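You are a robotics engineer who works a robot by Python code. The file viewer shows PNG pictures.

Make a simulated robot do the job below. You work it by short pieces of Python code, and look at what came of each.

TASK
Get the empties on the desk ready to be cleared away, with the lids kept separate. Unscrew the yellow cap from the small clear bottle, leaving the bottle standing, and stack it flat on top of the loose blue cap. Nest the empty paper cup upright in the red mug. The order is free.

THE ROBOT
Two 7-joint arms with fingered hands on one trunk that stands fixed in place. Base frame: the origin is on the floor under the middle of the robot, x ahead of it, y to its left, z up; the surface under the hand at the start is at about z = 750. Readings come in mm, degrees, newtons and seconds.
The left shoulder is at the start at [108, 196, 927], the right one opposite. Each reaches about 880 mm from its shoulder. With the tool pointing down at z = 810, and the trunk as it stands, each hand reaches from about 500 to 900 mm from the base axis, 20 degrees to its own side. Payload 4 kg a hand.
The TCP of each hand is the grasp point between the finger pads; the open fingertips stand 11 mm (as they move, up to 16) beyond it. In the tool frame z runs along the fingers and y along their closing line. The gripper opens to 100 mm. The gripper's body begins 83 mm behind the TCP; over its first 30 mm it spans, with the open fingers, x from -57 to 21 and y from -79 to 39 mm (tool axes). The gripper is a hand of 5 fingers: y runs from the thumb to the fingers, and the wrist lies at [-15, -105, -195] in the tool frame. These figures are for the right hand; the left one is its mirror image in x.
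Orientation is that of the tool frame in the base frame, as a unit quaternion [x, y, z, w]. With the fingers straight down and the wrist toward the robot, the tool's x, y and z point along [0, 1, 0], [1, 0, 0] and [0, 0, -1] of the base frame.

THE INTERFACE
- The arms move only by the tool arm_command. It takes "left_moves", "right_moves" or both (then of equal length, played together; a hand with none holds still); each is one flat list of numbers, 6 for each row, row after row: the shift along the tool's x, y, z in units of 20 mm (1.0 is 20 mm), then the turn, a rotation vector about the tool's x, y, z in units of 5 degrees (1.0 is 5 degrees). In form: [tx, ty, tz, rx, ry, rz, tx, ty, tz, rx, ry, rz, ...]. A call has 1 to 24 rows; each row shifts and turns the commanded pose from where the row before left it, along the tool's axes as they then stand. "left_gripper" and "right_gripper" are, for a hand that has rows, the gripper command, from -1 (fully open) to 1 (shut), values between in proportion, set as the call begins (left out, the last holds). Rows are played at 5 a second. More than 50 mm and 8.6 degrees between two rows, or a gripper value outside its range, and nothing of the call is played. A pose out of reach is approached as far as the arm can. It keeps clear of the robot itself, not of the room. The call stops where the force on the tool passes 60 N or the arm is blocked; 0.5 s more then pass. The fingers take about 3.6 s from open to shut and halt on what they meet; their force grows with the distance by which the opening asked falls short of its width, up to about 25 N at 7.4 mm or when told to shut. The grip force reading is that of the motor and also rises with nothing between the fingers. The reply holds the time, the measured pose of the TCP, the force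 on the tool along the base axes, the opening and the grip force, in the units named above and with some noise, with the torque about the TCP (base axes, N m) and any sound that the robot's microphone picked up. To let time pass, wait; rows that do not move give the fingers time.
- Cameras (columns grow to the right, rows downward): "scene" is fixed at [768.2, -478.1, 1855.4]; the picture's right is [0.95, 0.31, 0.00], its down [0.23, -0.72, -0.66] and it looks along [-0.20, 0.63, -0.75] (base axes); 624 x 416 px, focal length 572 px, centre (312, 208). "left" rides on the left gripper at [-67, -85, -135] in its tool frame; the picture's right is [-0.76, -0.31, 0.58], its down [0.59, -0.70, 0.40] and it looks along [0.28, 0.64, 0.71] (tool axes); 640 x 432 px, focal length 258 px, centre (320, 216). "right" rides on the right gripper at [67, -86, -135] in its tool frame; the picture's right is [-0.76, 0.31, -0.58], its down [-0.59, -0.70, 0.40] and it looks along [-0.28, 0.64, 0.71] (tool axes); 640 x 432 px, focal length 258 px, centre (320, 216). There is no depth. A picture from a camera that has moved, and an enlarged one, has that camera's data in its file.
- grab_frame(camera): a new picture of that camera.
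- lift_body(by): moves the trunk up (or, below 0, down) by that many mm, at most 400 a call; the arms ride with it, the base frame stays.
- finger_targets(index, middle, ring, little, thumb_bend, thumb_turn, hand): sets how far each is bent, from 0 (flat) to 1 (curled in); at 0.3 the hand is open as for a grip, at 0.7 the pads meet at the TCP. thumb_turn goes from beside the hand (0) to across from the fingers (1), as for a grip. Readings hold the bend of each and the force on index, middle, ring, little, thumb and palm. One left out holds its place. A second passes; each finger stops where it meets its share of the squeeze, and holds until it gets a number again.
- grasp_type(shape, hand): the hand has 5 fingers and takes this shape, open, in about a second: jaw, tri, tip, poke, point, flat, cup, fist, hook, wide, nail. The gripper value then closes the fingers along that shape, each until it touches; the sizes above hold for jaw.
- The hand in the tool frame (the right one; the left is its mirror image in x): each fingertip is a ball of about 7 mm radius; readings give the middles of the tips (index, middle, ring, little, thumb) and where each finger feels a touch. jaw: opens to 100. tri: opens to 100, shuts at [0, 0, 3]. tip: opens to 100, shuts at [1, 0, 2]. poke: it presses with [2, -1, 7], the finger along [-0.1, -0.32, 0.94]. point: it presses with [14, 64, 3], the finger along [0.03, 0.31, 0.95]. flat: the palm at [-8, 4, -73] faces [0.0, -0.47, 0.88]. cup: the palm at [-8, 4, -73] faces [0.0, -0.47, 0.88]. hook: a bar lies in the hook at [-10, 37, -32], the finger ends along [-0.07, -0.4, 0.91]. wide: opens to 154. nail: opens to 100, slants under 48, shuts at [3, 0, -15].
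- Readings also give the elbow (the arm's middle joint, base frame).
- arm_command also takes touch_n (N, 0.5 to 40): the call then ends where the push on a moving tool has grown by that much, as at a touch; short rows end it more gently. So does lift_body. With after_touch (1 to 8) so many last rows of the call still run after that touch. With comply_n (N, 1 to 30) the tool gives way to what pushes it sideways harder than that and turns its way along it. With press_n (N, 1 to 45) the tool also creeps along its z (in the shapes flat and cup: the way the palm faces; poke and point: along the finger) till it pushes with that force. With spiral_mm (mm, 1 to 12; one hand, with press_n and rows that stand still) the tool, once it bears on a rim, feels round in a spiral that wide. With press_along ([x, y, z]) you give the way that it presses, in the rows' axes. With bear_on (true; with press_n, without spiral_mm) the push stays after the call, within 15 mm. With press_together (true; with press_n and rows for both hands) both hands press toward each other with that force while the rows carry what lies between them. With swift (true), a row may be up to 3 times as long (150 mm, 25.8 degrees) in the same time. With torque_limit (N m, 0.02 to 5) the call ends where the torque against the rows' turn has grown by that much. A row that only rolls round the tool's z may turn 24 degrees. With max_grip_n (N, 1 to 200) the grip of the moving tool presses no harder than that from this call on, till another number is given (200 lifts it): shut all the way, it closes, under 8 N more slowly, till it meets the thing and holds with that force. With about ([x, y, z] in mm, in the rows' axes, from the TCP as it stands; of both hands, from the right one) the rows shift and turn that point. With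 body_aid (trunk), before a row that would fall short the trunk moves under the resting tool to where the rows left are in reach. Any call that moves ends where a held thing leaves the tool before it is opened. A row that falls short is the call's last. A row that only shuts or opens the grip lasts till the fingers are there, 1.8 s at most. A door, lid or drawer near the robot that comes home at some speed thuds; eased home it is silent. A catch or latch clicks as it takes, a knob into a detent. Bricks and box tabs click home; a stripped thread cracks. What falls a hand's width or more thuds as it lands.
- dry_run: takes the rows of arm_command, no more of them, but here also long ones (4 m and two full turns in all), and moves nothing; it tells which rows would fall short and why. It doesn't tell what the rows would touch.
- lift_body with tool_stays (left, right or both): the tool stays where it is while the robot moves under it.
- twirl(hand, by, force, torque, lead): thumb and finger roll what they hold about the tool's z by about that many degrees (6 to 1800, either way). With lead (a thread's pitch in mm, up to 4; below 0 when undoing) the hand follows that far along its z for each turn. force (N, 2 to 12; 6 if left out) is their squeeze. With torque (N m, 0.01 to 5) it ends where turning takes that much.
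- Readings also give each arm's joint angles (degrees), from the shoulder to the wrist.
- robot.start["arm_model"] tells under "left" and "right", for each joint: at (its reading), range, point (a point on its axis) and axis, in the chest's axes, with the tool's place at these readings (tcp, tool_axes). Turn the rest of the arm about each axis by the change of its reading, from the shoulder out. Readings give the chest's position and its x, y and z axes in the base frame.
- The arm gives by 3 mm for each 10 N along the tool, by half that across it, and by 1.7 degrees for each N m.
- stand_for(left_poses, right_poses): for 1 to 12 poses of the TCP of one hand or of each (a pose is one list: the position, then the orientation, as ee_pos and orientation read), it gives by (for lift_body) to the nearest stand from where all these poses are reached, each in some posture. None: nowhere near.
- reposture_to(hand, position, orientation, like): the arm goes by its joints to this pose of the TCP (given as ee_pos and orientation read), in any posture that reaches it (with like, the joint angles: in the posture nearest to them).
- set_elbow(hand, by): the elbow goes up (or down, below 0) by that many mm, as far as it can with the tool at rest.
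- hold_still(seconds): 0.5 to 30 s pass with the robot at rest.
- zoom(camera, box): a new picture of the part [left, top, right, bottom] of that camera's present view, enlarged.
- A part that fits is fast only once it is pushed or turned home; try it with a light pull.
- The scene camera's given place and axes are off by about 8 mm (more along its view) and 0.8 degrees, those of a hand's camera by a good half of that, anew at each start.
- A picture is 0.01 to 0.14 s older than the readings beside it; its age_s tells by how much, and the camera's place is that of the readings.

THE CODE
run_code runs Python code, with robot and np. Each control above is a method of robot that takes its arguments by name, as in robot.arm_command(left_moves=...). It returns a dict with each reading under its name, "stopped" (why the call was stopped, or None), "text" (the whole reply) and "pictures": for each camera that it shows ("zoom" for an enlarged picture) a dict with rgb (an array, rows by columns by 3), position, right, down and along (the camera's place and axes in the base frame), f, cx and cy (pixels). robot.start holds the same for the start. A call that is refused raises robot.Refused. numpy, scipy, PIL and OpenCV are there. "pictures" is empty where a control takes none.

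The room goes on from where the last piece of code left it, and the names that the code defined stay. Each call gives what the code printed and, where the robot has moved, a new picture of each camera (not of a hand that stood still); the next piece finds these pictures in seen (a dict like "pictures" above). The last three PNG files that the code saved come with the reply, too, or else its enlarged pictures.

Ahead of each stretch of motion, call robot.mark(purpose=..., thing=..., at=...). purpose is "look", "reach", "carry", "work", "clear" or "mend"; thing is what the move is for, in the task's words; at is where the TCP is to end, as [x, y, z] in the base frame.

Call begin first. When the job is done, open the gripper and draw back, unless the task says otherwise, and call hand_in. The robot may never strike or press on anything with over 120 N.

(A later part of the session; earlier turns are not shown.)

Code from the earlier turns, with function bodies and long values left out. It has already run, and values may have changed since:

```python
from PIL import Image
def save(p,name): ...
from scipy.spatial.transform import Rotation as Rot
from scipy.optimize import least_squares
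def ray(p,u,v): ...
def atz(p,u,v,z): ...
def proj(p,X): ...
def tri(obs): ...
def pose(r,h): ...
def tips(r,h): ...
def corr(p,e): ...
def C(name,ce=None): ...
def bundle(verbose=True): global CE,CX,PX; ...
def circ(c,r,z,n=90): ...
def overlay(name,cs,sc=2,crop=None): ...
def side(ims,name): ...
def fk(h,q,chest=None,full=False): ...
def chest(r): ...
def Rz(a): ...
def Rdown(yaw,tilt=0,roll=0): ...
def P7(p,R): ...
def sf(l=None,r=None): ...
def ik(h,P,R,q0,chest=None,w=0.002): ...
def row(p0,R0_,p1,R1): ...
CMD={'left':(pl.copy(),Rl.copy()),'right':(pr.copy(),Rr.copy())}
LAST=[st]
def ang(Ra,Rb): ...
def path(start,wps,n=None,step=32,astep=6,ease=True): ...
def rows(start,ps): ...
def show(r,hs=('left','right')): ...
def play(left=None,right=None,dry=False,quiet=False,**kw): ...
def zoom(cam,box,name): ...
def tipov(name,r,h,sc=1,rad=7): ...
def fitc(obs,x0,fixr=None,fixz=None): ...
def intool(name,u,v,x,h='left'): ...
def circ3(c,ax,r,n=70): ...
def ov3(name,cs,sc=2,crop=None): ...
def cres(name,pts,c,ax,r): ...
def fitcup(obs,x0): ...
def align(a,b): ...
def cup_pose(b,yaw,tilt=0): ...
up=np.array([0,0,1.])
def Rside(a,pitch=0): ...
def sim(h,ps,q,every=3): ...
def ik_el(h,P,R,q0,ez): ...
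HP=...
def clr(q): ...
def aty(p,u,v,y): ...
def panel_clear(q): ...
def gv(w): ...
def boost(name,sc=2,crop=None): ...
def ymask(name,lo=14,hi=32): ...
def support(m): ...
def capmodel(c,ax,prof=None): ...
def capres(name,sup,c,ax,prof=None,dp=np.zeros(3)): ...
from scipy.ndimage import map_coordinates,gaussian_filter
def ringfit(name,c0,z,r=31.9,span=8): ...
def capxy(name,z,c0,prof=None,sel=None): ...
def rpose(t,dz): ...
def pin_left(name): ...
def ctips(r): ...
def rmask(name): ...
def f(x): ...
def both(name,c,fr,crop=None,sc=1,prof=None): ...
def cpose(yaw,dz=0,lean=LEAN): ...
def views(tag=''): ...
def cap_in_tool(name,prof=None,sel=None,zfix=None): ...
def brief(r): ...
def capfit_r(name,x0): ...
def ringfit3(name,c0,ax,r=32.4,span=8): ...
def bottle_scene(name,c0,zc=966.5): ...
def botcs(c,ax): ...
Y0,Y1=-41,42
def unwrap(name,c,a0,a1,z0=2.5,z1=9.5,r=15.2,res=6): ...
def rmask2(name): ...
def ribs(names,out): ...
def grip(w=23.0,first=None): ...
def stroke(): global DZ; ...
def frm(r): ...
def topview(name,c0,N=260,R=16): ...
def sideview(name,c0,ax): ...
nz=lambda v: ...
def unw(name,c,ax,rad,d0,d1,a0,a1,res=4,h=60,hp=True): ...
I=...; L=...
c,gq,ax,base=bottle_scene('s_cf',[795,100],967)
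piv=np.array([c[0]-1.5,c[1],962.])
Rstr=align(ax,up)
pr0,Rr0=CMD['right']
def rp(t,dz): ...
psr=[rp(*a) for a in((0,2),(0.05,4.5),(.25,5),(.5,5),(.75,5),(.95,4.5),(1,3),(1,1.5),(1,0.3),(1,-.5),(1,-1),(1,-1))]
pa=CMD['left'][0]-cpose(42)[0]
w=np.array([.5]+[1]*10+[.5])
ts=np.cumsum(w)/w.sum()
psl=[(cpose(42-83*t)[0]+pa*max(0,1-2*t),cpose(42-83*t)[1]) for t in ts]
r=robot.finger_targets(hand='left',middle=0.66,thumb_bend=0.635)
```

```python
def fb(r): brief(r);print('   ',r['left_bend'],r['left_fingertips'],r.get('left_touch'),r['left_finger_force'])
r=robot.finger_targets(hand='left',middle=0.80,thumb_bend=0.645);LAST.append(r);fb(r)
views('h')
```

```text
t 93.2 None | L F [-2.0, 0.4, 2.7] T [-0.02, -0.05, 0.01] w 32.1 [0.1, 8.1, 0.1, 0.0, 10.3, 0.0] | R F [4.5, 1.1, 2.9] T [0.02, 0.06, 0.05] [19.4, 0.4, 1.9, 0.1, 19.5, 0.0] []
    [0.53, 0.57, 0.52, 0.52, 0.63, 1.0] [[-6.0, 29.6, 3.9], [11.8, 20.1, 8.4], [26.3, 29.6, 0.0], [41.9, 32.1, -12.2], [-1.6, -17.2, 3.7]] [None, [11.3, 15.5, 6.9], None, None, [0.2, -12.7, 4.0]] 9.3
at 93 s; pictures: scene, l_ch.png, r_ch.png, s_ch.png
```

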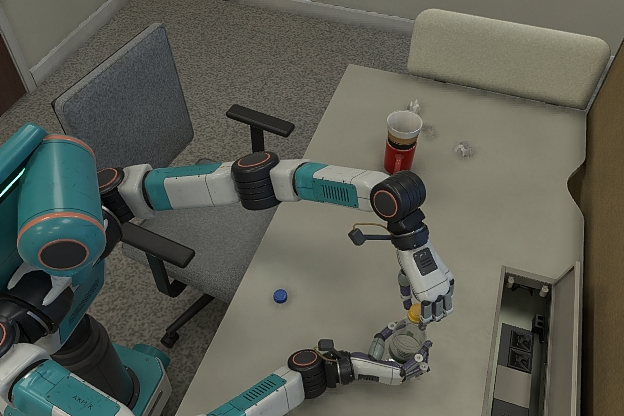

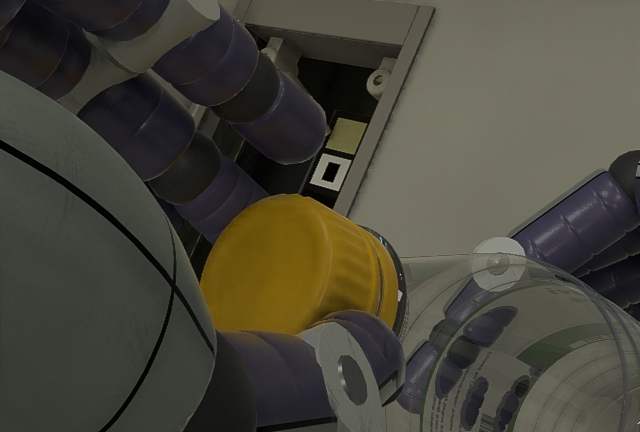

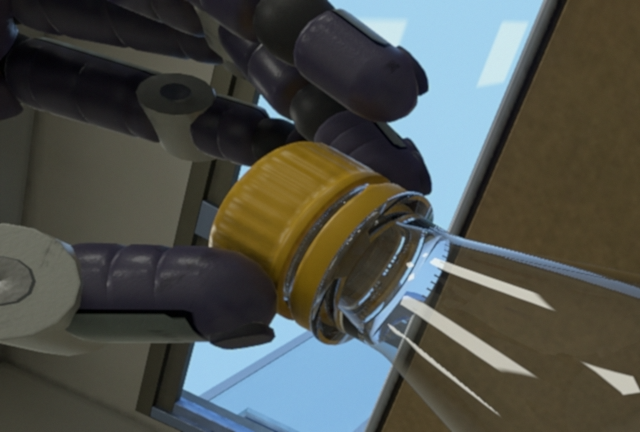

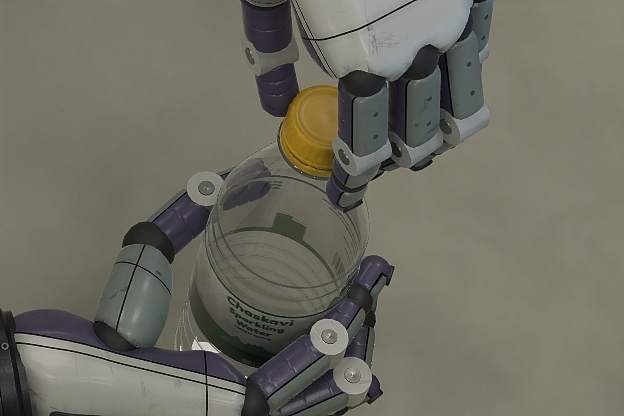

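```python
r=robot.finger_targets(hand='left',index=0.69,middle=0.70,ring=0.75);LAST.append(r);fb(r)
views('h')
```

```text
t 94.5 None | L F [-1.7, 0.1, 2.7] T [0.0, -0.03, 0.08] w 20.2 [3.1, 7.6, 2.7, 0.1, 13.1, 0.0] | R F [0.8, -1.1, 2.5] T [0.04, 0.1, -0.01] [17.7, 0.4, 1.8, 0.0, 19.5, 0.1] []
    [0.64, 0.58, 0.72, 0.52, 0.62, 1.0] [[-8.0, 14.7, 3.7], [12.0, 19.4, 6.7], [28.0, 5.5, -1.6], [42.9, 31.2, -11.9], [1.1, -19.7, 2.9]] [[-2.6, 12.4, 3.0], [10.5, 14.5, 7.0], [22.8, 5.0, -2.3], None, [3.2, -15.2, 3.1]] 12.8
at 94 s; pictures: scene, left, l_ch.png, r_ch.png, s_ch.png
```

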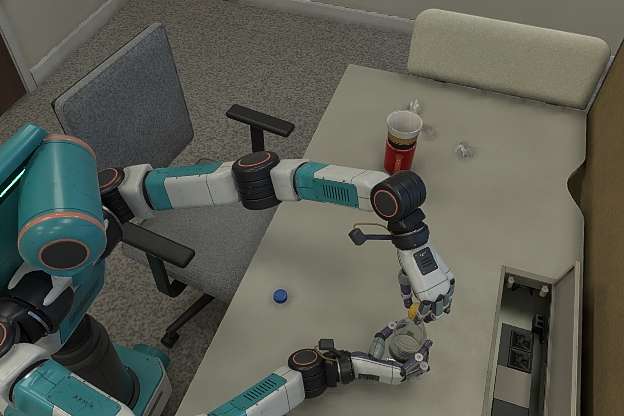

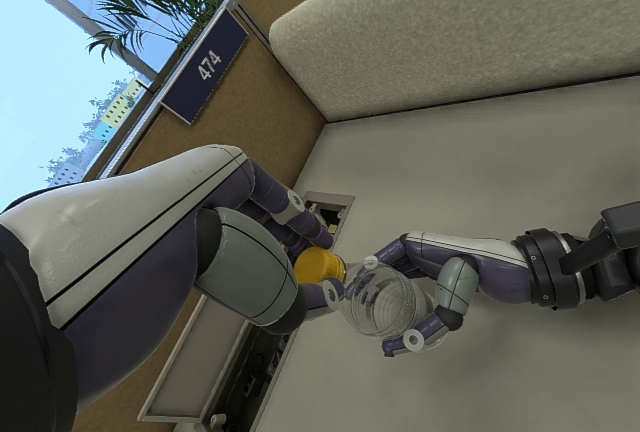

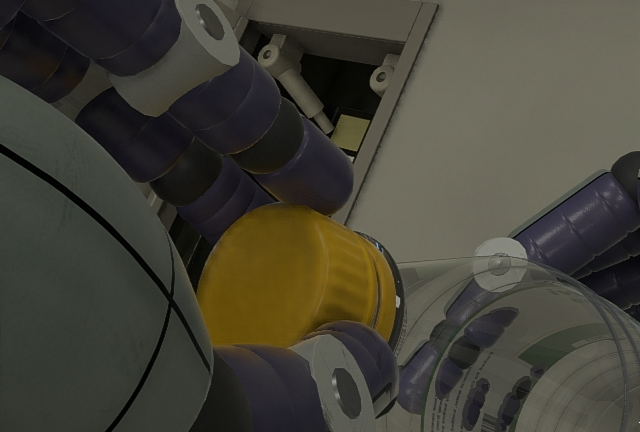

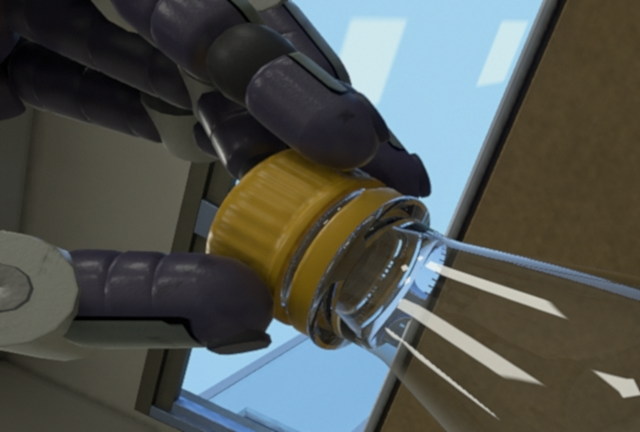

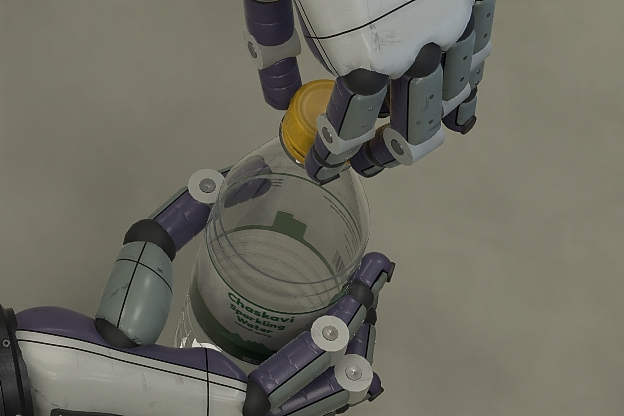

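```python
r=robot.finger_targets(hand='left',index=0.75,ring=0.80,thumb_bend=0.675);LAST.append(r);fb(r)
views('h')
p0,R0c=CMD['left'];CT=np.array([7.8,-0.3,3.2]);capc=p0+R0c@CT+[0,0,6];print(capc)
if r['left_finger forces'][4]>14 and r['left_fingertips'][4][0]>-2.5:
    robot.mark(purpose='work',thing='yellow cap',at=[float(x) for x in cpose(Y1)[0]])
    r=play(left=[cpose(y) for y in(-37,-32,-27)],quiet=True);fb(r)
    if r['left_fingertips'][4][0]>0:
        r=play(left=[cpose(y) for y in(-23,-19)],quiet=True);fb(r)
    views('i')
```

```text
t 95.4 None | L F [-0.7, 0.2, 2.6] T [0.11, 0.06, 0.03] w 19.6 [5.1, 5.7, 5.2, 0.1, 12.4, 0.1] | R F [-1.0, -1.0, 4.0] T [0.04, 0.04, -0.04] [16.0, 0.8, 2.0, 0.0, 19.9, 0.1] []
    [0.68, 0.61, 0.74, 0.52, 0.68, 1.0] [[-6.7, 9.9, 2.8], [11.1, 15.9, 6.2], [26.0, -1.1, -5.7], [42.9, 31.2, -11.9], [0.9, -23.0, 6.0]] [[-4.1, 7.4, 1.1], [9.1, 11.7, 5.9], [23.0, -1.2, 0.5], None, [1.8, -17.9, 6.0]] 14.1
[797.5  100.65 968.53]
at 95 s; pictures: scene, l_ch.png, r_ch.png, s_ch.png
```

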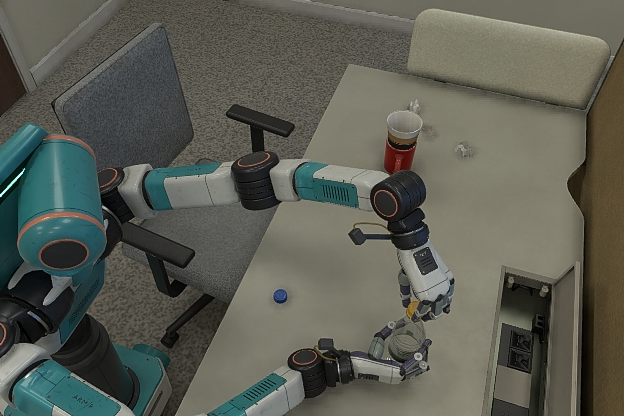

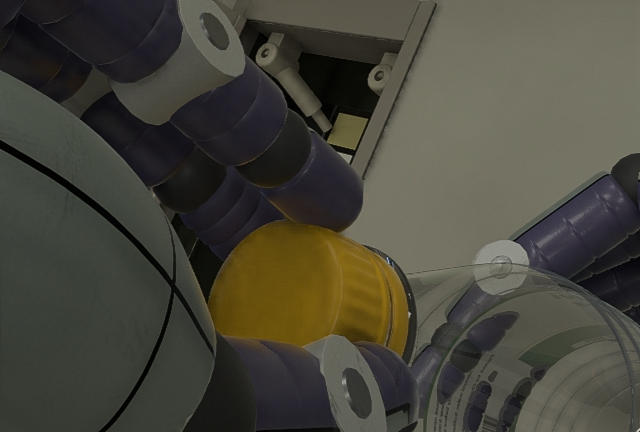

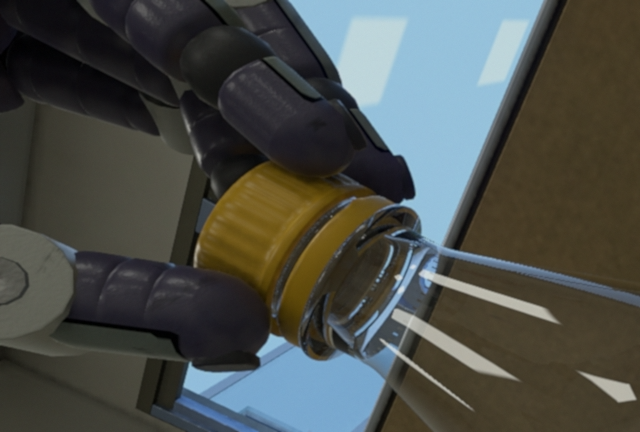

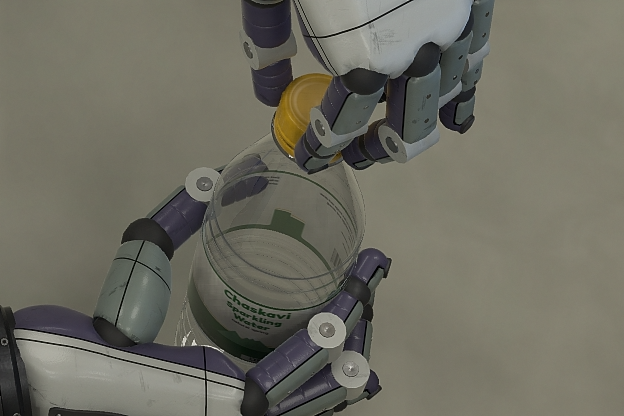

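```python
def simgrip(F,xs,sh,xc0,mu=.75,kl=4.,ky=1.8,kb=.45,shift=0.,th=70,fixed=None,verbose=False):
    n=len(xs);x0=np.array(list(xs)+[0.]);c=np.array([xc0,0.]);P=np.zeros((n+1,2));P[:,0]=x0
    dy=np.sqrt(np.maximum(22.2**2-(x0-xc0)**2,12**2));P[:n,1]=dy[:n];P[n,1]=-dy[n];y0=P[:,1].copy()
    ft=np.zeros(n+1);s=0;out=[];sh=np.array(sh,float);kn=8;kt=8;steps=260;theta=0
    for k in range(-10,th):
        for j in range(steps):
            dth=np.radians(1/steps) if k>=0 else 0;theta+=dth
            d=P-c;L=np.linalg.norm(d,axis=1);nn=d/L[:,None];N=np.maximum(kn*(22.2-L),0);t=np.stack([nn[:,1],-nn[:,0]],1)
            ft=np.clip(ft,-mu*N,mu*N);Fc=-N[:,None]*nn+ft[:,None]*t
            Fa=np.zeros_like(P);dx=P[:,0]-x0;Fa[:n,0]=-kl*dx[:n];Fa[n,0]=-(1.85 if dx[n]>0 else .5)*dx[n]
            Fa[:n,1]=-ky*(P[:n,1]-y0[:n])-s*sh;Fa[n,1]=-3.5*(P[n,1]-y0[n])+s*.85
            s+=np.clip(.004*(F-.5*(Fa[n,1]-Fa[:n,1].sum())),-.02,.02)
            dP=.02*(Fa-Fc);dc=.02*(Fc.sum(0)-kb*(c-[xc0+shift*np.degrees(theta),0]));P+=dP;c+=dc
            ft+=kt*(((dP-dc)*t).sum(1)+15.2*dth)
        out.append((k+1,ft.sum()*.0152,c[0],c[1],P[n,0],*N))
        if abs(c[0]-P[n,0])>19: break
    return np.array(out)
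def rep(tag,o): i=o[:,1].argmax();print(tag,'peak',o[i],'end',o[-1][:5])
o=simgrip(20,[-8.3,9.5],[.63,.37],.4);print(o[9],o[27],o[33]);rep('tri20',o)
o=simgrip(9,[-6.2,10.8,27.3],[.72,.28,0],3.2);print(o[9],o[25]);rep('jaw9',o)
for xc in(-2,1,4,7): rep('tri %g'%xc,simgrip(23,[-8.3,9.5],[.63,.37],xc))
for xc in(0,3,6,9): rep('jaw %g'%xc,simgrip(23,[-6.2,10.8,27.3],[.65,.25,.15],xc))
for sf_ in(-.2,-.4): rep('tri shift %g'%sf_,simgrip(23,[-8.3,9.5],[.63,.37],1,shift=sf_));rep('jaw shift %g'%sf_,simgrip(23,[-6.2,10.8,27.3],[.65,.25,.15],1,shift=sf_))
rep('tip',simgrip(23,[-2.],[1.],-1,ky=3))
```

```text
[ 0.   -0.03  0.41 -1.11  0.   11.93  6.39 19.67] [18.    0.19  1.89 -1.03  5.47 13.24  7.83 21.05] [24.    0.24  2.2  -1.05  7.12 14.42  8.45 22.16]
tri20 peak [50.    0.36  3.16 -1.68 13.66 21.22 11.53 30.03] end [70.    0.27  3.36 -2.87 17.55]
[ 0.   -0.01  3.2  -0.5  -0.    6.19  2.09  0.    8.78] [16.    0.15  5.13 -0.07  2.85  6.73  3.7   0.    8.23]
jaw9 peak [70.    0.18 12.37 -1.32  0.16  0.06  5.57  3.48  6.97] end [70.    0.18 12.37 -1.32  0.16]
tri -2 peak [46.    0.29  0.96 -2.84 12.8  22.51 11.05 31.94] end [70.    0.15  1.93 -4.74 17.65]
tri 1 peak [47.    0.32  3.74 -1.53 13.29 20.84 12.52 31.68] end [70.    0.2   3.86 -2.85 17.9 ]
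tri 4 peak [51.    0.36  6.58 -0.16 14.29 17.91 15.04 31.46] end [70.    0.28  5.97 -0.92 17.9 ]
tri 7 peak [18.    0.2   9.79  0.94  6.17  9.5  13.38 20.47] end [21.    0.03 13.52 -4.11 -6.96]
jaw 0 peak [45.    0.29  2.75 -1.53 12.75 24.79  8.42  0.   31.38] end [70.    0.11  3.38 -2.91 17.99]
jaw 3 peak [47.    0.31  5.46 -0.22 13.23 23.22  9.87  0.   30.64] end [70.    0.17  5.21 -0.99 17.9 ]
jaw 6 peak [49.    0.37  7.56  0.81 13.02 20.82 10.59  2.2  28.73] end [70.    0.26  6.74  0.7  17.16]
jaw 9 peak [10.    0.22 10.65 -0.21  3.46 10.28  6.74  4.9  19.14] end [15.   -0.02 13.09 -4.82 -7.48]
tri shift -0.2 peak [46.    0.31  2.57 -1.42 12.12 23.39 11.8  30.54] end [70.    0.17  1.95 -2.64 16.31]
jaw shift -0.2 peak [44.    0.29  2.61 -0.96 11.72 26.28  8.25  0.   30.02] end [70.    0.1   2.35 -2.03 16.64]
tri shift -0.4 peak [44.    0.3   1.49 -1.27 10.82 25.32 11.03 29.2 ] end [70.    0.13  0.1  -2.35 14.77]
jaw shift -0.4 peak [43.    0.29  1.63 -0.83 10.71 28.15  7.72  0.   29.09] end [70.    0.07  0.74 -1.74 15.3 ]
tip peak [40.    0.22  1.9  -1.44 11.67 31.4  30.17] end [70.   -0.07  3.68 -2.42 18.7 ]
at 95 s; pictures: none, as the robot has not moved
```

```python
RHO=70
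def Rsd(yaw,rho=RHO): return Rdown(yaw,0,rho)
print(Rsd(0))
capc=np.array([795.2,99.8,968.0]);CS=np.array([-1.,-0.7,3.0])
def spose(yaw,off=(0,0,0),rho=RHO):
    R=Rsd(yaw,rho);return capc+[0,0,-6.3]+np.array(off)-R@CS,R
p0,R0c=CMD['left'];upp=(p0+[-3,0,22],Rdown(-41,4))
ps1=path(CMD['left'],[upp],n=3)
ps2=path(upp,[(capc+[-3,0,20],Rdown(-58,2,32)),spose(-105,(-6,1,12))],n=20)
sim('left',ps1+ps2+[spose(y) for y in range(-105,-44,10)],LAST[-1]['left_joint angles'],3)
play(left=ps1+ps2,dry=True)
play(left=[upp,ps2[8],ps2[-1]]+[spose(y) for y in range(-105,-44,10)],dry=True)
pr_,Rr_=pose(LAST[-1],'right');rc=pr_+Rr_@[67,-86,-135];RH=np.vstack([pr_+HP@Rr_.T,[rc]]);print('right cam',rc,'wrist',pr_+Rr_@[-15,-105,-195])
HL=np.vstack([HP[:-2]*[-1,1,1],[[-67,-85,-135],[15,-105,-195],[-25,-70,-150]]])
for y in(-115,-105,-90,-75,-60,-45,-30):
    p,R=spose(y);X=p+HL@R.T;D=np.linalg.norm(X[:,None]-RH[None],axis=2);print(y,'cam',np.round(X[-3]),'cam-cam',round(D[-3,-1]),'cam-any',round(D[-3].min()),'body-cam',round(D[:-3,-1].min()))
print('path',[round(np.linalg.norm((p+HL@R.T)[:,None]-RH[None],axis=2).min()) for p,R in ps2])
```

```text
[[ 0.    1.    0.  ]
 [ 0.34  0.    0.94]
 [ 0.94  0.   -0.34]]
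0 [792.  95. 972.] [124.  14. -73.  34.  95. -77. -19.] 0.0 elbow [ 433.  252. 1032.] wrist [ 715.  181. 1161.]
3 [790.  95. 988.] [125.  15. -73.  35.  94. -77. -20.] 0.0 elbow [ 430.  256. 1038.] wrist [ 707.  181. 1175.]
6 [791.  98. 988.] [124.  19. -75.  48.  89. -73. -23.] 0.0 elbow [ 425.  283. 1033.] wrist [ 686.  164. 1172.]
9 [792. 100. 988.] [124.  24. -77.  60.  83. -68. -27.] 0.0 elbow [ 419.  307. 1028.] wrist [ 662.  149. 1161.]
12 [792. 100. 987.] [121.  30. -76.  70.  82. -60. -36.] 0.0 elbow [ 411.  340. 1010.] wrist [ 643.  164. 1139.]
15 [791. 100. 985.] [117.  35. -73.  76.  85. -51. -51.] 0.0 elbow [402. 368. 985.] wrist [ 634.  191. 1113.]
18 [789. 101. 981.] [111.  38. -68.  79.  92. -46. -72.] 0.0 elbow [395. 387. 956.] wrist [ 633.  219. 1085.]
21 [787. 101. 976.] [104.  39. -61.  79. 103. -45. -97.] 0.0 elbow [392. 393. 926.] wrist [ 640.  245. 1060.]
24 [793.  99. 964.] [103.  40. -64.  85.  86. -39. -79.] 0.0 elbow [390. 396. 922.] wrist [ 624.  220. 1044.]
27 [793.  98. 964.] [112.  35. -77.  93.  37. -55. -20.] 0.0 elbow [407. 366. 959.] wrist [ 587.  118. 1044.]
29 [794.  98. 964.] [120.  25. -89.  87.  31. -72.  -0.] 0.0 elbow [ 425.  313. 1001.] wrist [ 594.   46. 1044.]
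every row is in reach
left fingertips at the last pose, as now bent (base frame): [[783.0, 91.0, 966.0], [790.0, 83.0, 982.0], [790.0, 101.0, 1000.0], [781.0, 71.0, 1019.0], [797.0, 122.0, 972.0]]
every row is in reach
left fingertips at the last pose, as now bent (base frame): [[800.0, 91.0, 955.0], [810.0, 93.0, 971.0], [795.0, 102.0, 989.0], [817.0, 79.0, 1007.0], [780.0, 118.0, 960.0]]
right cam [666.32  22.48 903.54] wrist [624.02 -11.34 815.5 ]
-115 cam [693. 241. 947.] cam-cam 224 cam-any 125 body-cam 83
-105 cam [670. 221. 947.] cam-cam 203 cam-any 124 body-cam 80
-90 cam [643. 184. 947.] cam-cam 169 cam-any 128 body-cam 82
-75 cam [626. 142. 947.] cam-cam 133 cam-any 122 body-cam 83
-60 cam [621.  97. 947.] cam-cam 97 cam-any 82 body-cam 84
-45 cam [628.  52. 947.] cam-cam 65 cam-any 44 body-cam 83
-30 cam [646.  10. 947.] cam-cam 49 cam-any 30 body-cam 81
path [94, 95, 92, 90, 87, 86, 85, 84, 82, 80, 80, 79, 80, 79, 77, 76, 75, 75, 74, 74]
at 95 s; pictures: scene
```

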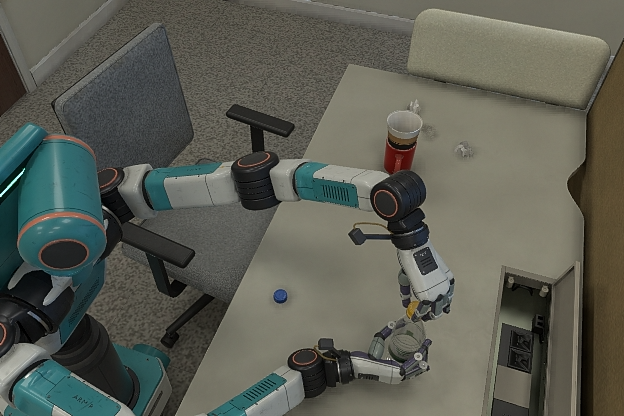

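```python
S0Y=-112
robot.mark(purpose='mend',thing='yellow cap',at=[float(x) for x in spose(S0Y)[0]])
r=play(left=[CMD['left']]*5,left_gripper=gv(50),quiet=True);fb(r)
if max(r['left_finger forces'])<0.5:
    r=play(left=ps1,quiet=True)
    r=robot.grasp_type(shape='tip',hand='left');print(r['left_fingertips'])
    ps2=path(CMD['left'],[(capc+[-3,0,21],Rdown(-64,2,32)),spose(S0Y,(-7,2,16))],n=18)
    r=play(left=ps2,left_gripper=gv(46));brief(r)
    zoom('left',[250,170,430,330],'l_j');zoom('right',[20,45,240,235],'r_j');zoom('scene',[350,275,470,375],'s_j')
```

```text
t 98.9 None | L F [0.6, 0.0, 1.0] T [0.04, 0.0, 0.01] w 53.1 [0.0, 0.0, 0.0, 0.0, 0.1, 0.1] | R F [-0.6, -0.6, 3.2] T [0.07, -0.04, -0.04] [16.7, 1.2, 2.1, 0.0, 20.2, 0.0] []
    [0.5, 0.49, 0.5, 0.5, 0.49, 1.0] [[-5.9, 32.0, 4.0], [11.9, 33.1, 3.8], [26.6, 31.9, -0.2], [44.1, 33.9, -13.0], [-0.1, -33.3, 3.0]] None 0.0
[[-1.2, 55.0, -0.2], [9.6, -9.9, -27.2], [23.5, -15.0, -38.6], [34.8, -14.4, -41.5], [-0.1, -57.8, 3.2]]
t 105.0 stopped None chest [89.6, 0.9, 929.2]
left pos [784.2 103.3 979.1] err [-1.44  1.22 -0.57] aerr [-0.29  0.22 -0.04] F [-0.4, 1.0, -0.3] T [-0.01, 0.01, -0.04] w 50.4 gf 0.3 [0.0, 0.0, 0.0, 0.0, 0.0, 0.1]
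   q [101.8, 36.7, -54.5, 71.9, 112.4, -53.7, -111.7] elbow [399.3, 382.8, 913.7] bend [0.5, 0.91, 0.93, 0.96, 0.51, 1.0]
   tips [[0.3, 29.6, 4.5], [9.4, -11.8, -31.8], [22.6, -16.0, -41.2], [32.8, -15.8, -47.5], [-0.5, -30.6, 2.5]]
  >> left joints allow a turn about the tool's z of [200.0, -110.0]
t 105.0 None | L F [-0.4, 1.0, -0.3] T [-0.01, 0.01, -0.04] w 50.4 [0.0, 0.0, 0.0, 0.0, 0.0, 0.1] | R F [0.1, 0.5, 2.5] T [-0.02, 0.01, -0.03] [16.6, 0.7, 3.2, 0.0, 20.0, 0.0] []
at 105 s; pictures: scene, left, l_j.png, r_j.png, s_j.png
```

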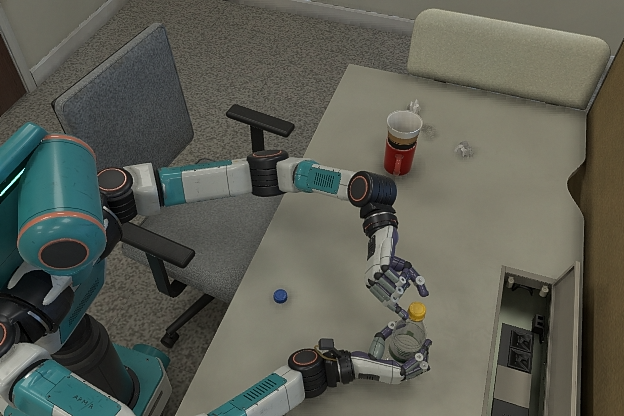

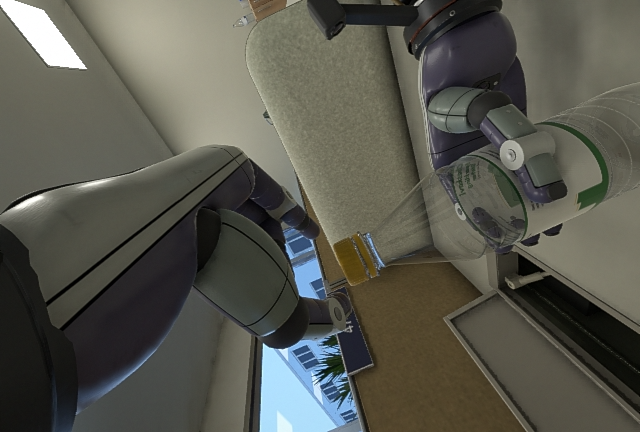

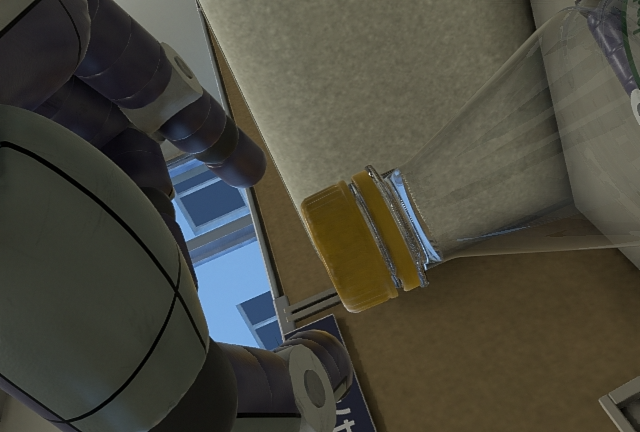

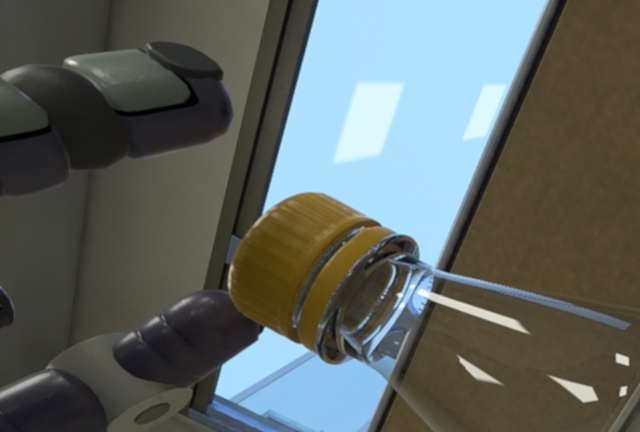

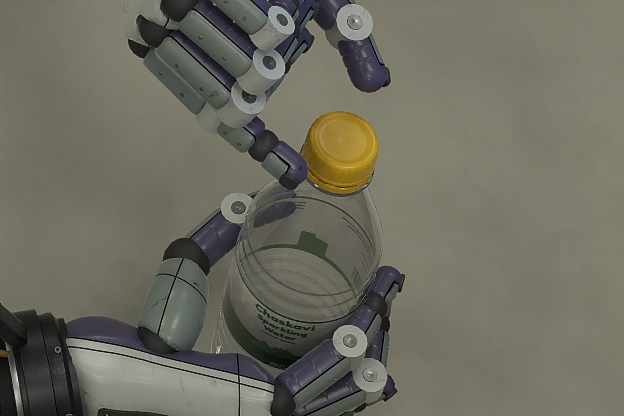

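```python
print(cap_in_tool('l_j'));print(bottle_scene('s_j',[795,100],967));TT=ctips(r)
print([atz(C('s_j'),*uv,X[2])-X for uv,X in(((292,171),TT[0]),((371,75),TT[4]))])
c=cap_in_tool('l_j')[0]
side([both('l_j',c,frm(r),[170,100,470,432],2),both('s_j',c,frm(r),[230,30,430,230],3)],'q1.png')
```

```text
(array([798.3 ,  98.08, 965.72]), array([-8.57, -1.04, 17.2 ]), np.float64(0.45))
(array([794.06, 101.3 ]), array([792.39, 100.65,  32.39]), array([0.01, 0.01, 1.  ]), array([790.83,  99.53, 751.02]))
[array([-2.39, -1.4 ,  0.  ]), array([-0.42,  0.  ,  0.  ])]
at 105 s; pictures: q1.png
```

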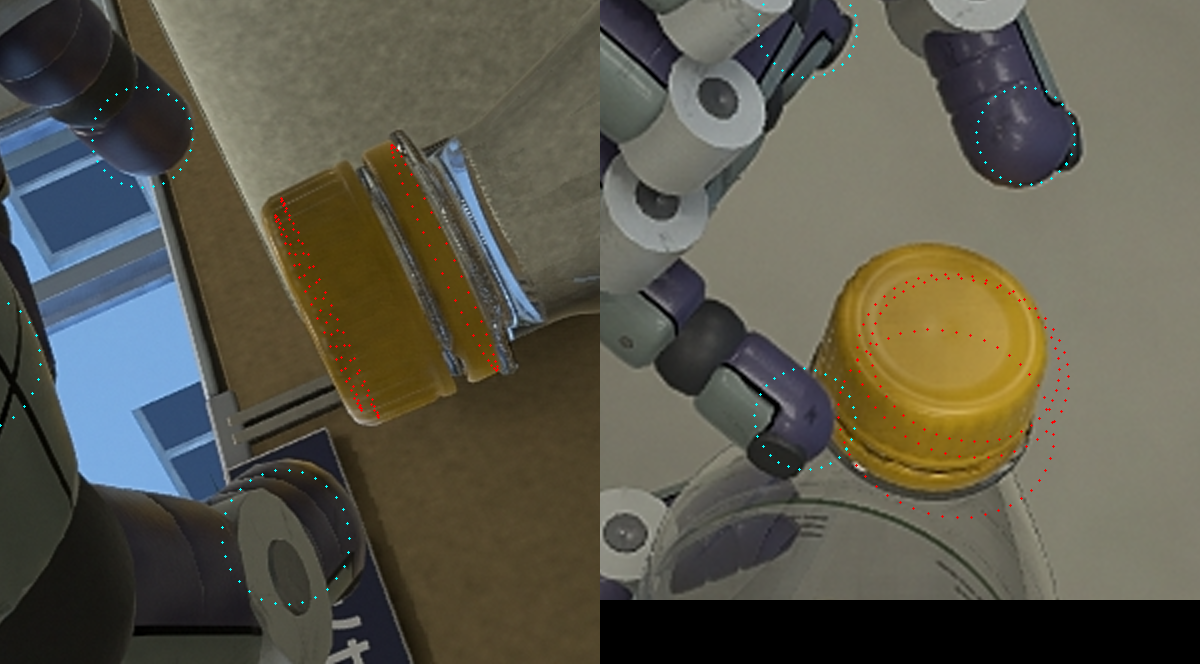

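```python
capc=np.array([795.3,101.7,967.2]);CS=np.array([0,-0.6,3.0])
r=play(left=path(CMD['left'],[spose(S0Y,(-1.5,.5,6)),spose(S0Y)],n=4),left_gripper=gv(40),quiet=True);brief(r)
views('k')
r=play(left=[CMD['left']]*3,left_gripper=1,max_grip_n=200,quiet=True);fb(r)
views('l')
```

```text
t 106.3 None | L F [0.5, 0.4, -0.1] T [0.0, -0.01, -0.01] w 38.3 [0.0, 0.0, 0.0, 0.0, 0.1, 0.0] | R F [-0.3, -0.6, 3.9] T [0.03, -0.03, 0.0] [16.5, 0.6, 3.0, 0.0, 20.2, 0.0] []
t 108.2 None | L F [-0.2, -0.5, 1.3] T [-0.06, 0.0, -0.07] w 26.9 [21.6, 0.0, 0.0, 0.0, 21.4, 0.0] | R F [0.9, -1.3, 4.1] T [-0.04, -0.02, 0.0] [16.6, 0.7, 2.8, 0.0, 18.3, 0.1] []
    [0.6, 1.0, 1.0, 1.0, 0.58, 1.0] [[-1.3, 18.7, 3.7], [7.4, -16.9, -45.6], [23.4, -20.1, -51.6], [31.3, -17.8, -60.6], [-0.3, -21.4, 2.0]] [[-1.2, 14.1, 4.3], None, None, None, [0.0, -16.2, 1.4]] 25.1
at 108 s; pictures: scene, left, l_cl.png, r_cl.png, s_cl.png
```

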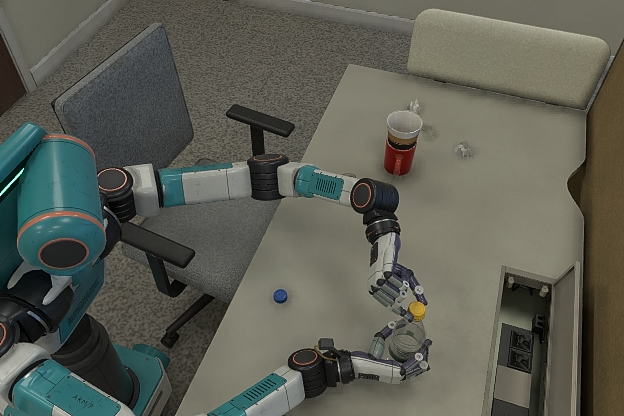

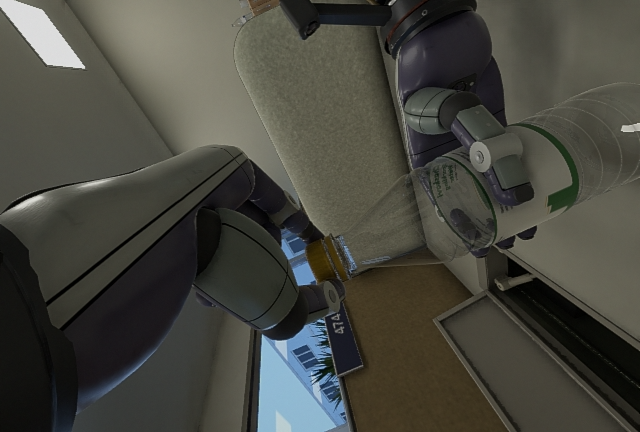

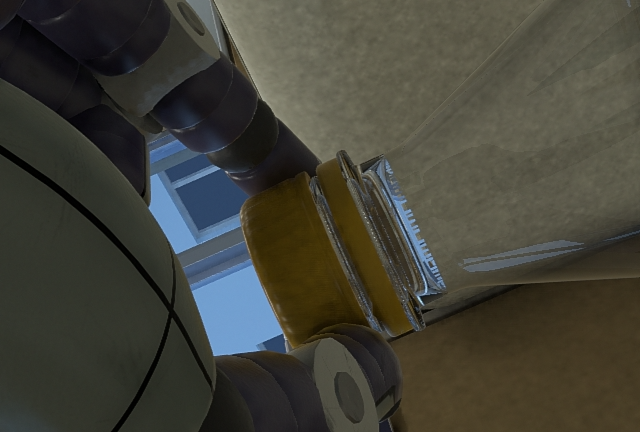

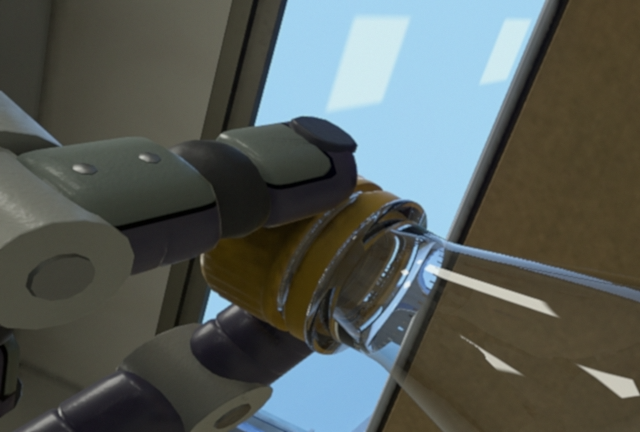

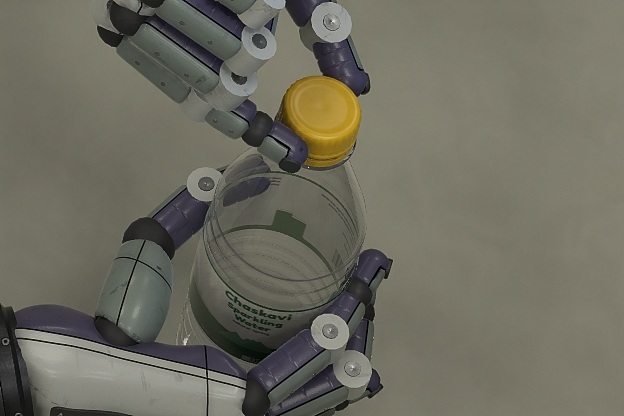

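```python
robot.mark(purpose='work',thing='yellow cap',at=[float(x) for x in spose(-58)[0]])
yaw=S0Y
r=play(left=[spose(yaw+4),spose(yaw+9),spose(yaw+13)],torque_limit=0.9,quiet=True);yaw+=13;fb(r)
views('m')
```

```text
t 109.4 None | L F [0.1, -0.6, 1.2] T [-0.02, 0.02, -0.16] w 25.8 [21.4, 0.0, 0.1, 0.0, 21.0, 0.0] | R F [0.4, 1.4, 3.2] T [-0.03, -0.04, 0.18] [16.7, 0.8, 2.9, 0.0, 18.2, 0.0] []
    [0.61, 1.0, 1.0, 1.0, 0.58, 1.0] [[0.2, 17.6, 3.1], [8.3, -16.4, -50.1], [22.8, -19.0, -55.3], [31.4, -17.5, -63.7], [-0.3, -21.4, 2.0]] [[0.3, 13.3, 2.1], None, None, None, [-0.9, -17.3, 2.7]] 24.7
at 109 s; pictures: scene, left, l_cm.png, r_cm.png, s_cm.png
```

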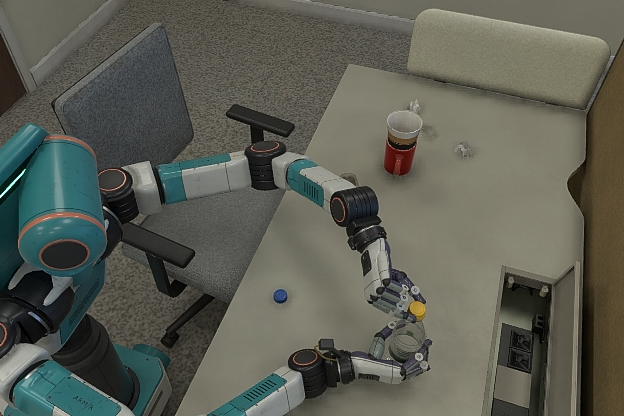

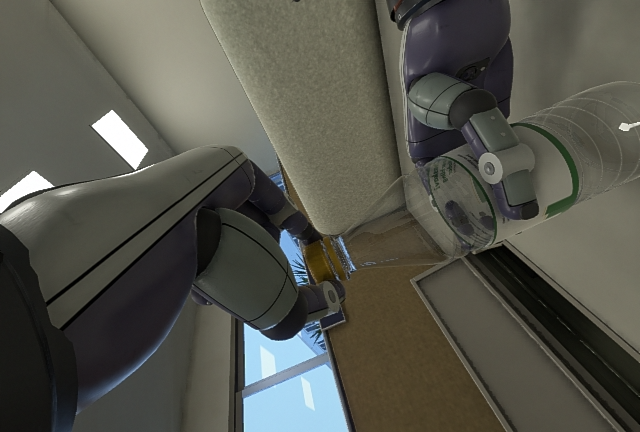

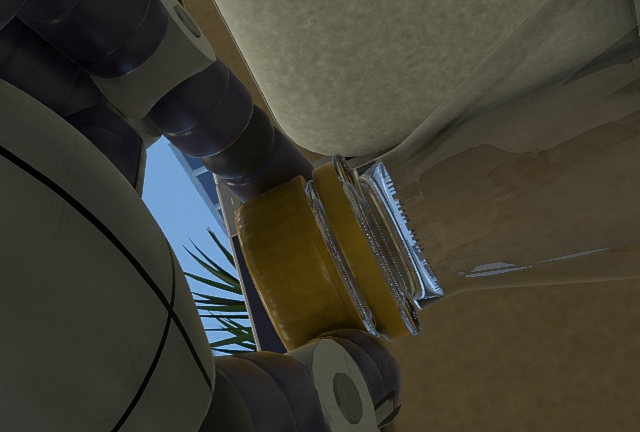

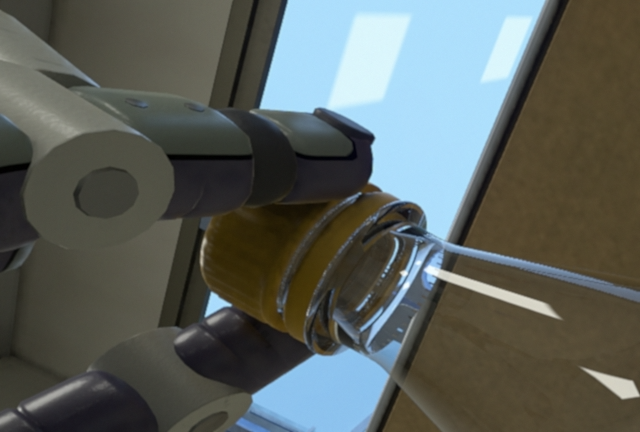

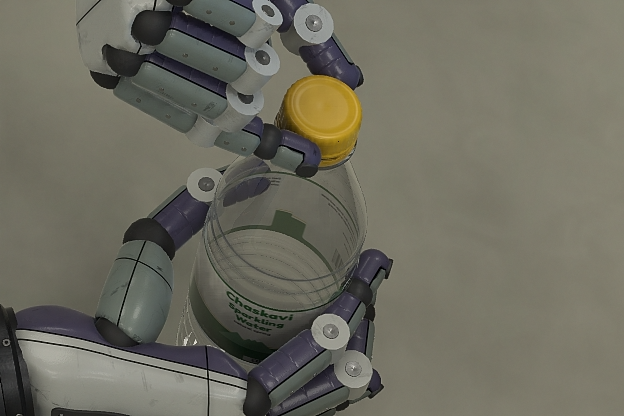

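```python
def ribs_scene(names,out):
    I=[]
    for n in names:
        sup=support(ymask(n));c=least_squares(lambda x:capres(n,sup,np.array([x[0],x[1],967]),up),[794,101],loss='cauchy',f_scale=.2).x;c=np.array([c[0],c[1],967])
        s=unw(n,c,up,15.2,2.5,9.5,215,335,res=8);sh=s-gaussian_filter(s,(2,40));I+=[np.clip(128+sh*8,0,255),np.zeros((3,960))];print(n,c)
    Image.fromarray(np.vstack(I).astype(np.uint8)).save(out)
ribs_scene(['s_j','s_ck','s_cl','s_cm'],'q2.png')
side([ov3(n,[],4,[190,190,350,350])*1 for n in('r_ck','r_cl','r_cm')],'q3.png')
```

```text
s_j [793.85 101.15 967.  ]
s_ck [793.69 100.1  967.  ]
s_cl [793.09 101.86 967.  ]
s_cm [793.39 102.2  967.  ]
at 109 s; pictures: q2.png, q3.png
```

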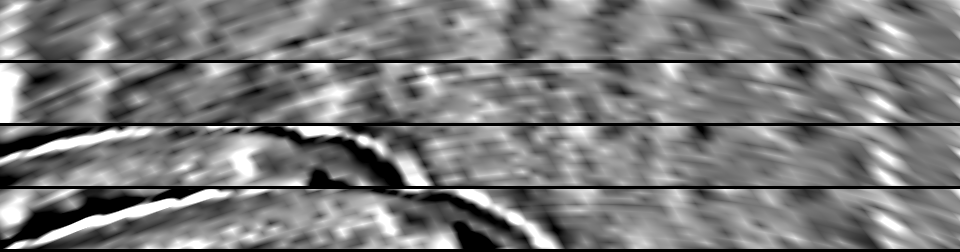

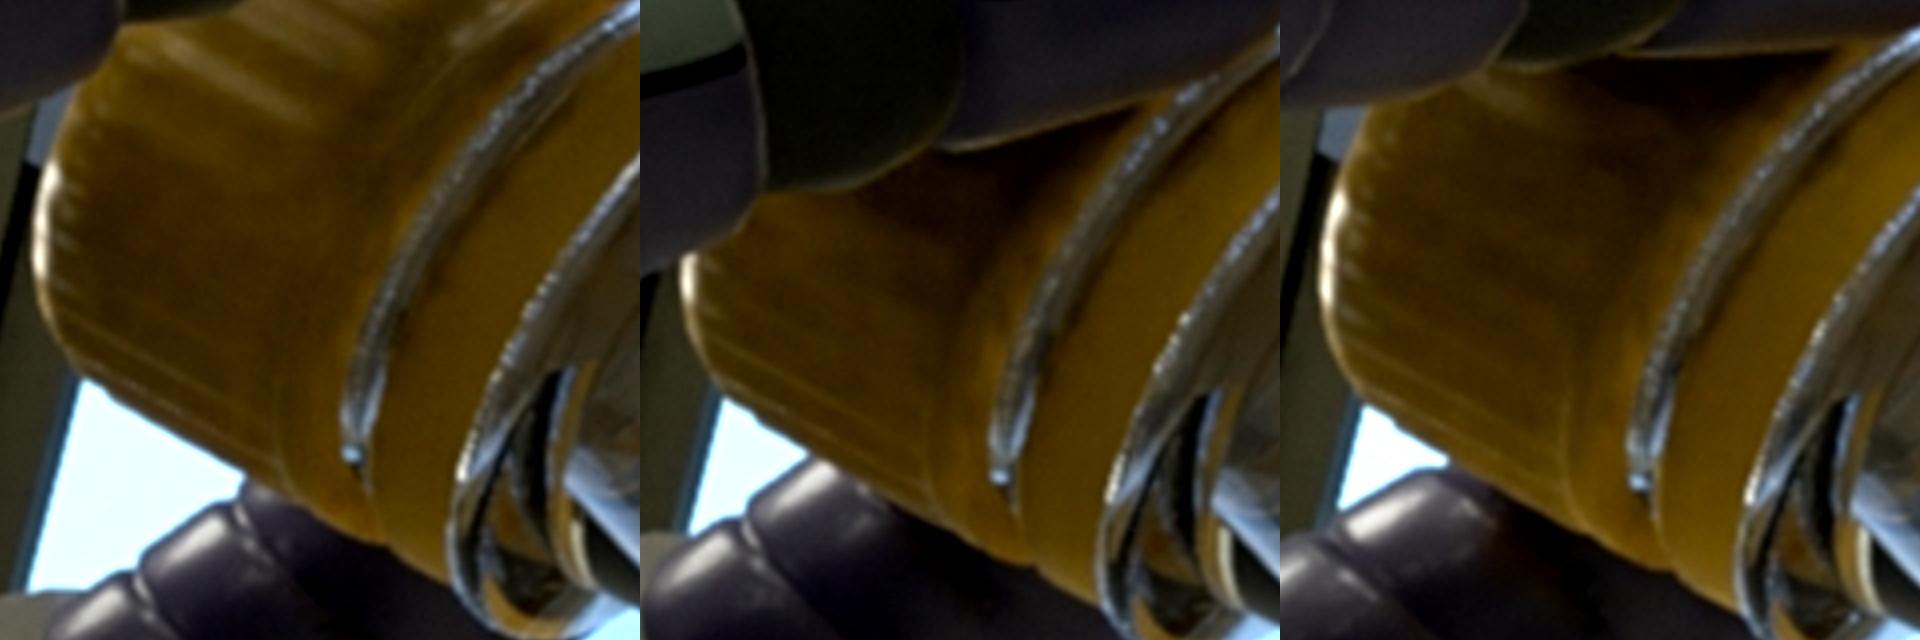

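```python
r=play(left=[spose(yaw+a) for a in(6,14,22,28)],torque_limit=0.9,quiet=True);yaw+=28;fb(r)
views('n')
side([ov3(n,[],4,[190,160,380,350])*1 for n in('r_ck','r_cn')],'q4.png')
```

```text
t 110.5 None | L F [0.7, -0.2, 2.2] T [0.01, -0.04, 0.0] w 25.8 [21.7, 0.1, 0.1, 0.0, 21.9, 0.0] | R F [-1.4, 0.3, 4.2] T [0.01, -0.05, 0.05] [15.5, 0.6, 2.6, 0.0, 18.4, 0.1] []
    [0.62, 1.0, 1.0, 1.0, 0.58, 1.0] [[0.2, 17.6, 3.1], [8.3, -16.4, -50.1], [22.8, -19.0, -55.3], [31.4, -17.5, -63.7], [0.3, -20.6, 2.5]] [[0.2, 14.2, 2.1], None, None, None, [0.2, -17.5, 1.9]] 25.4
at 110 s; pictures: scene, left, r_cn.png, s_cn.png, q4.png
```

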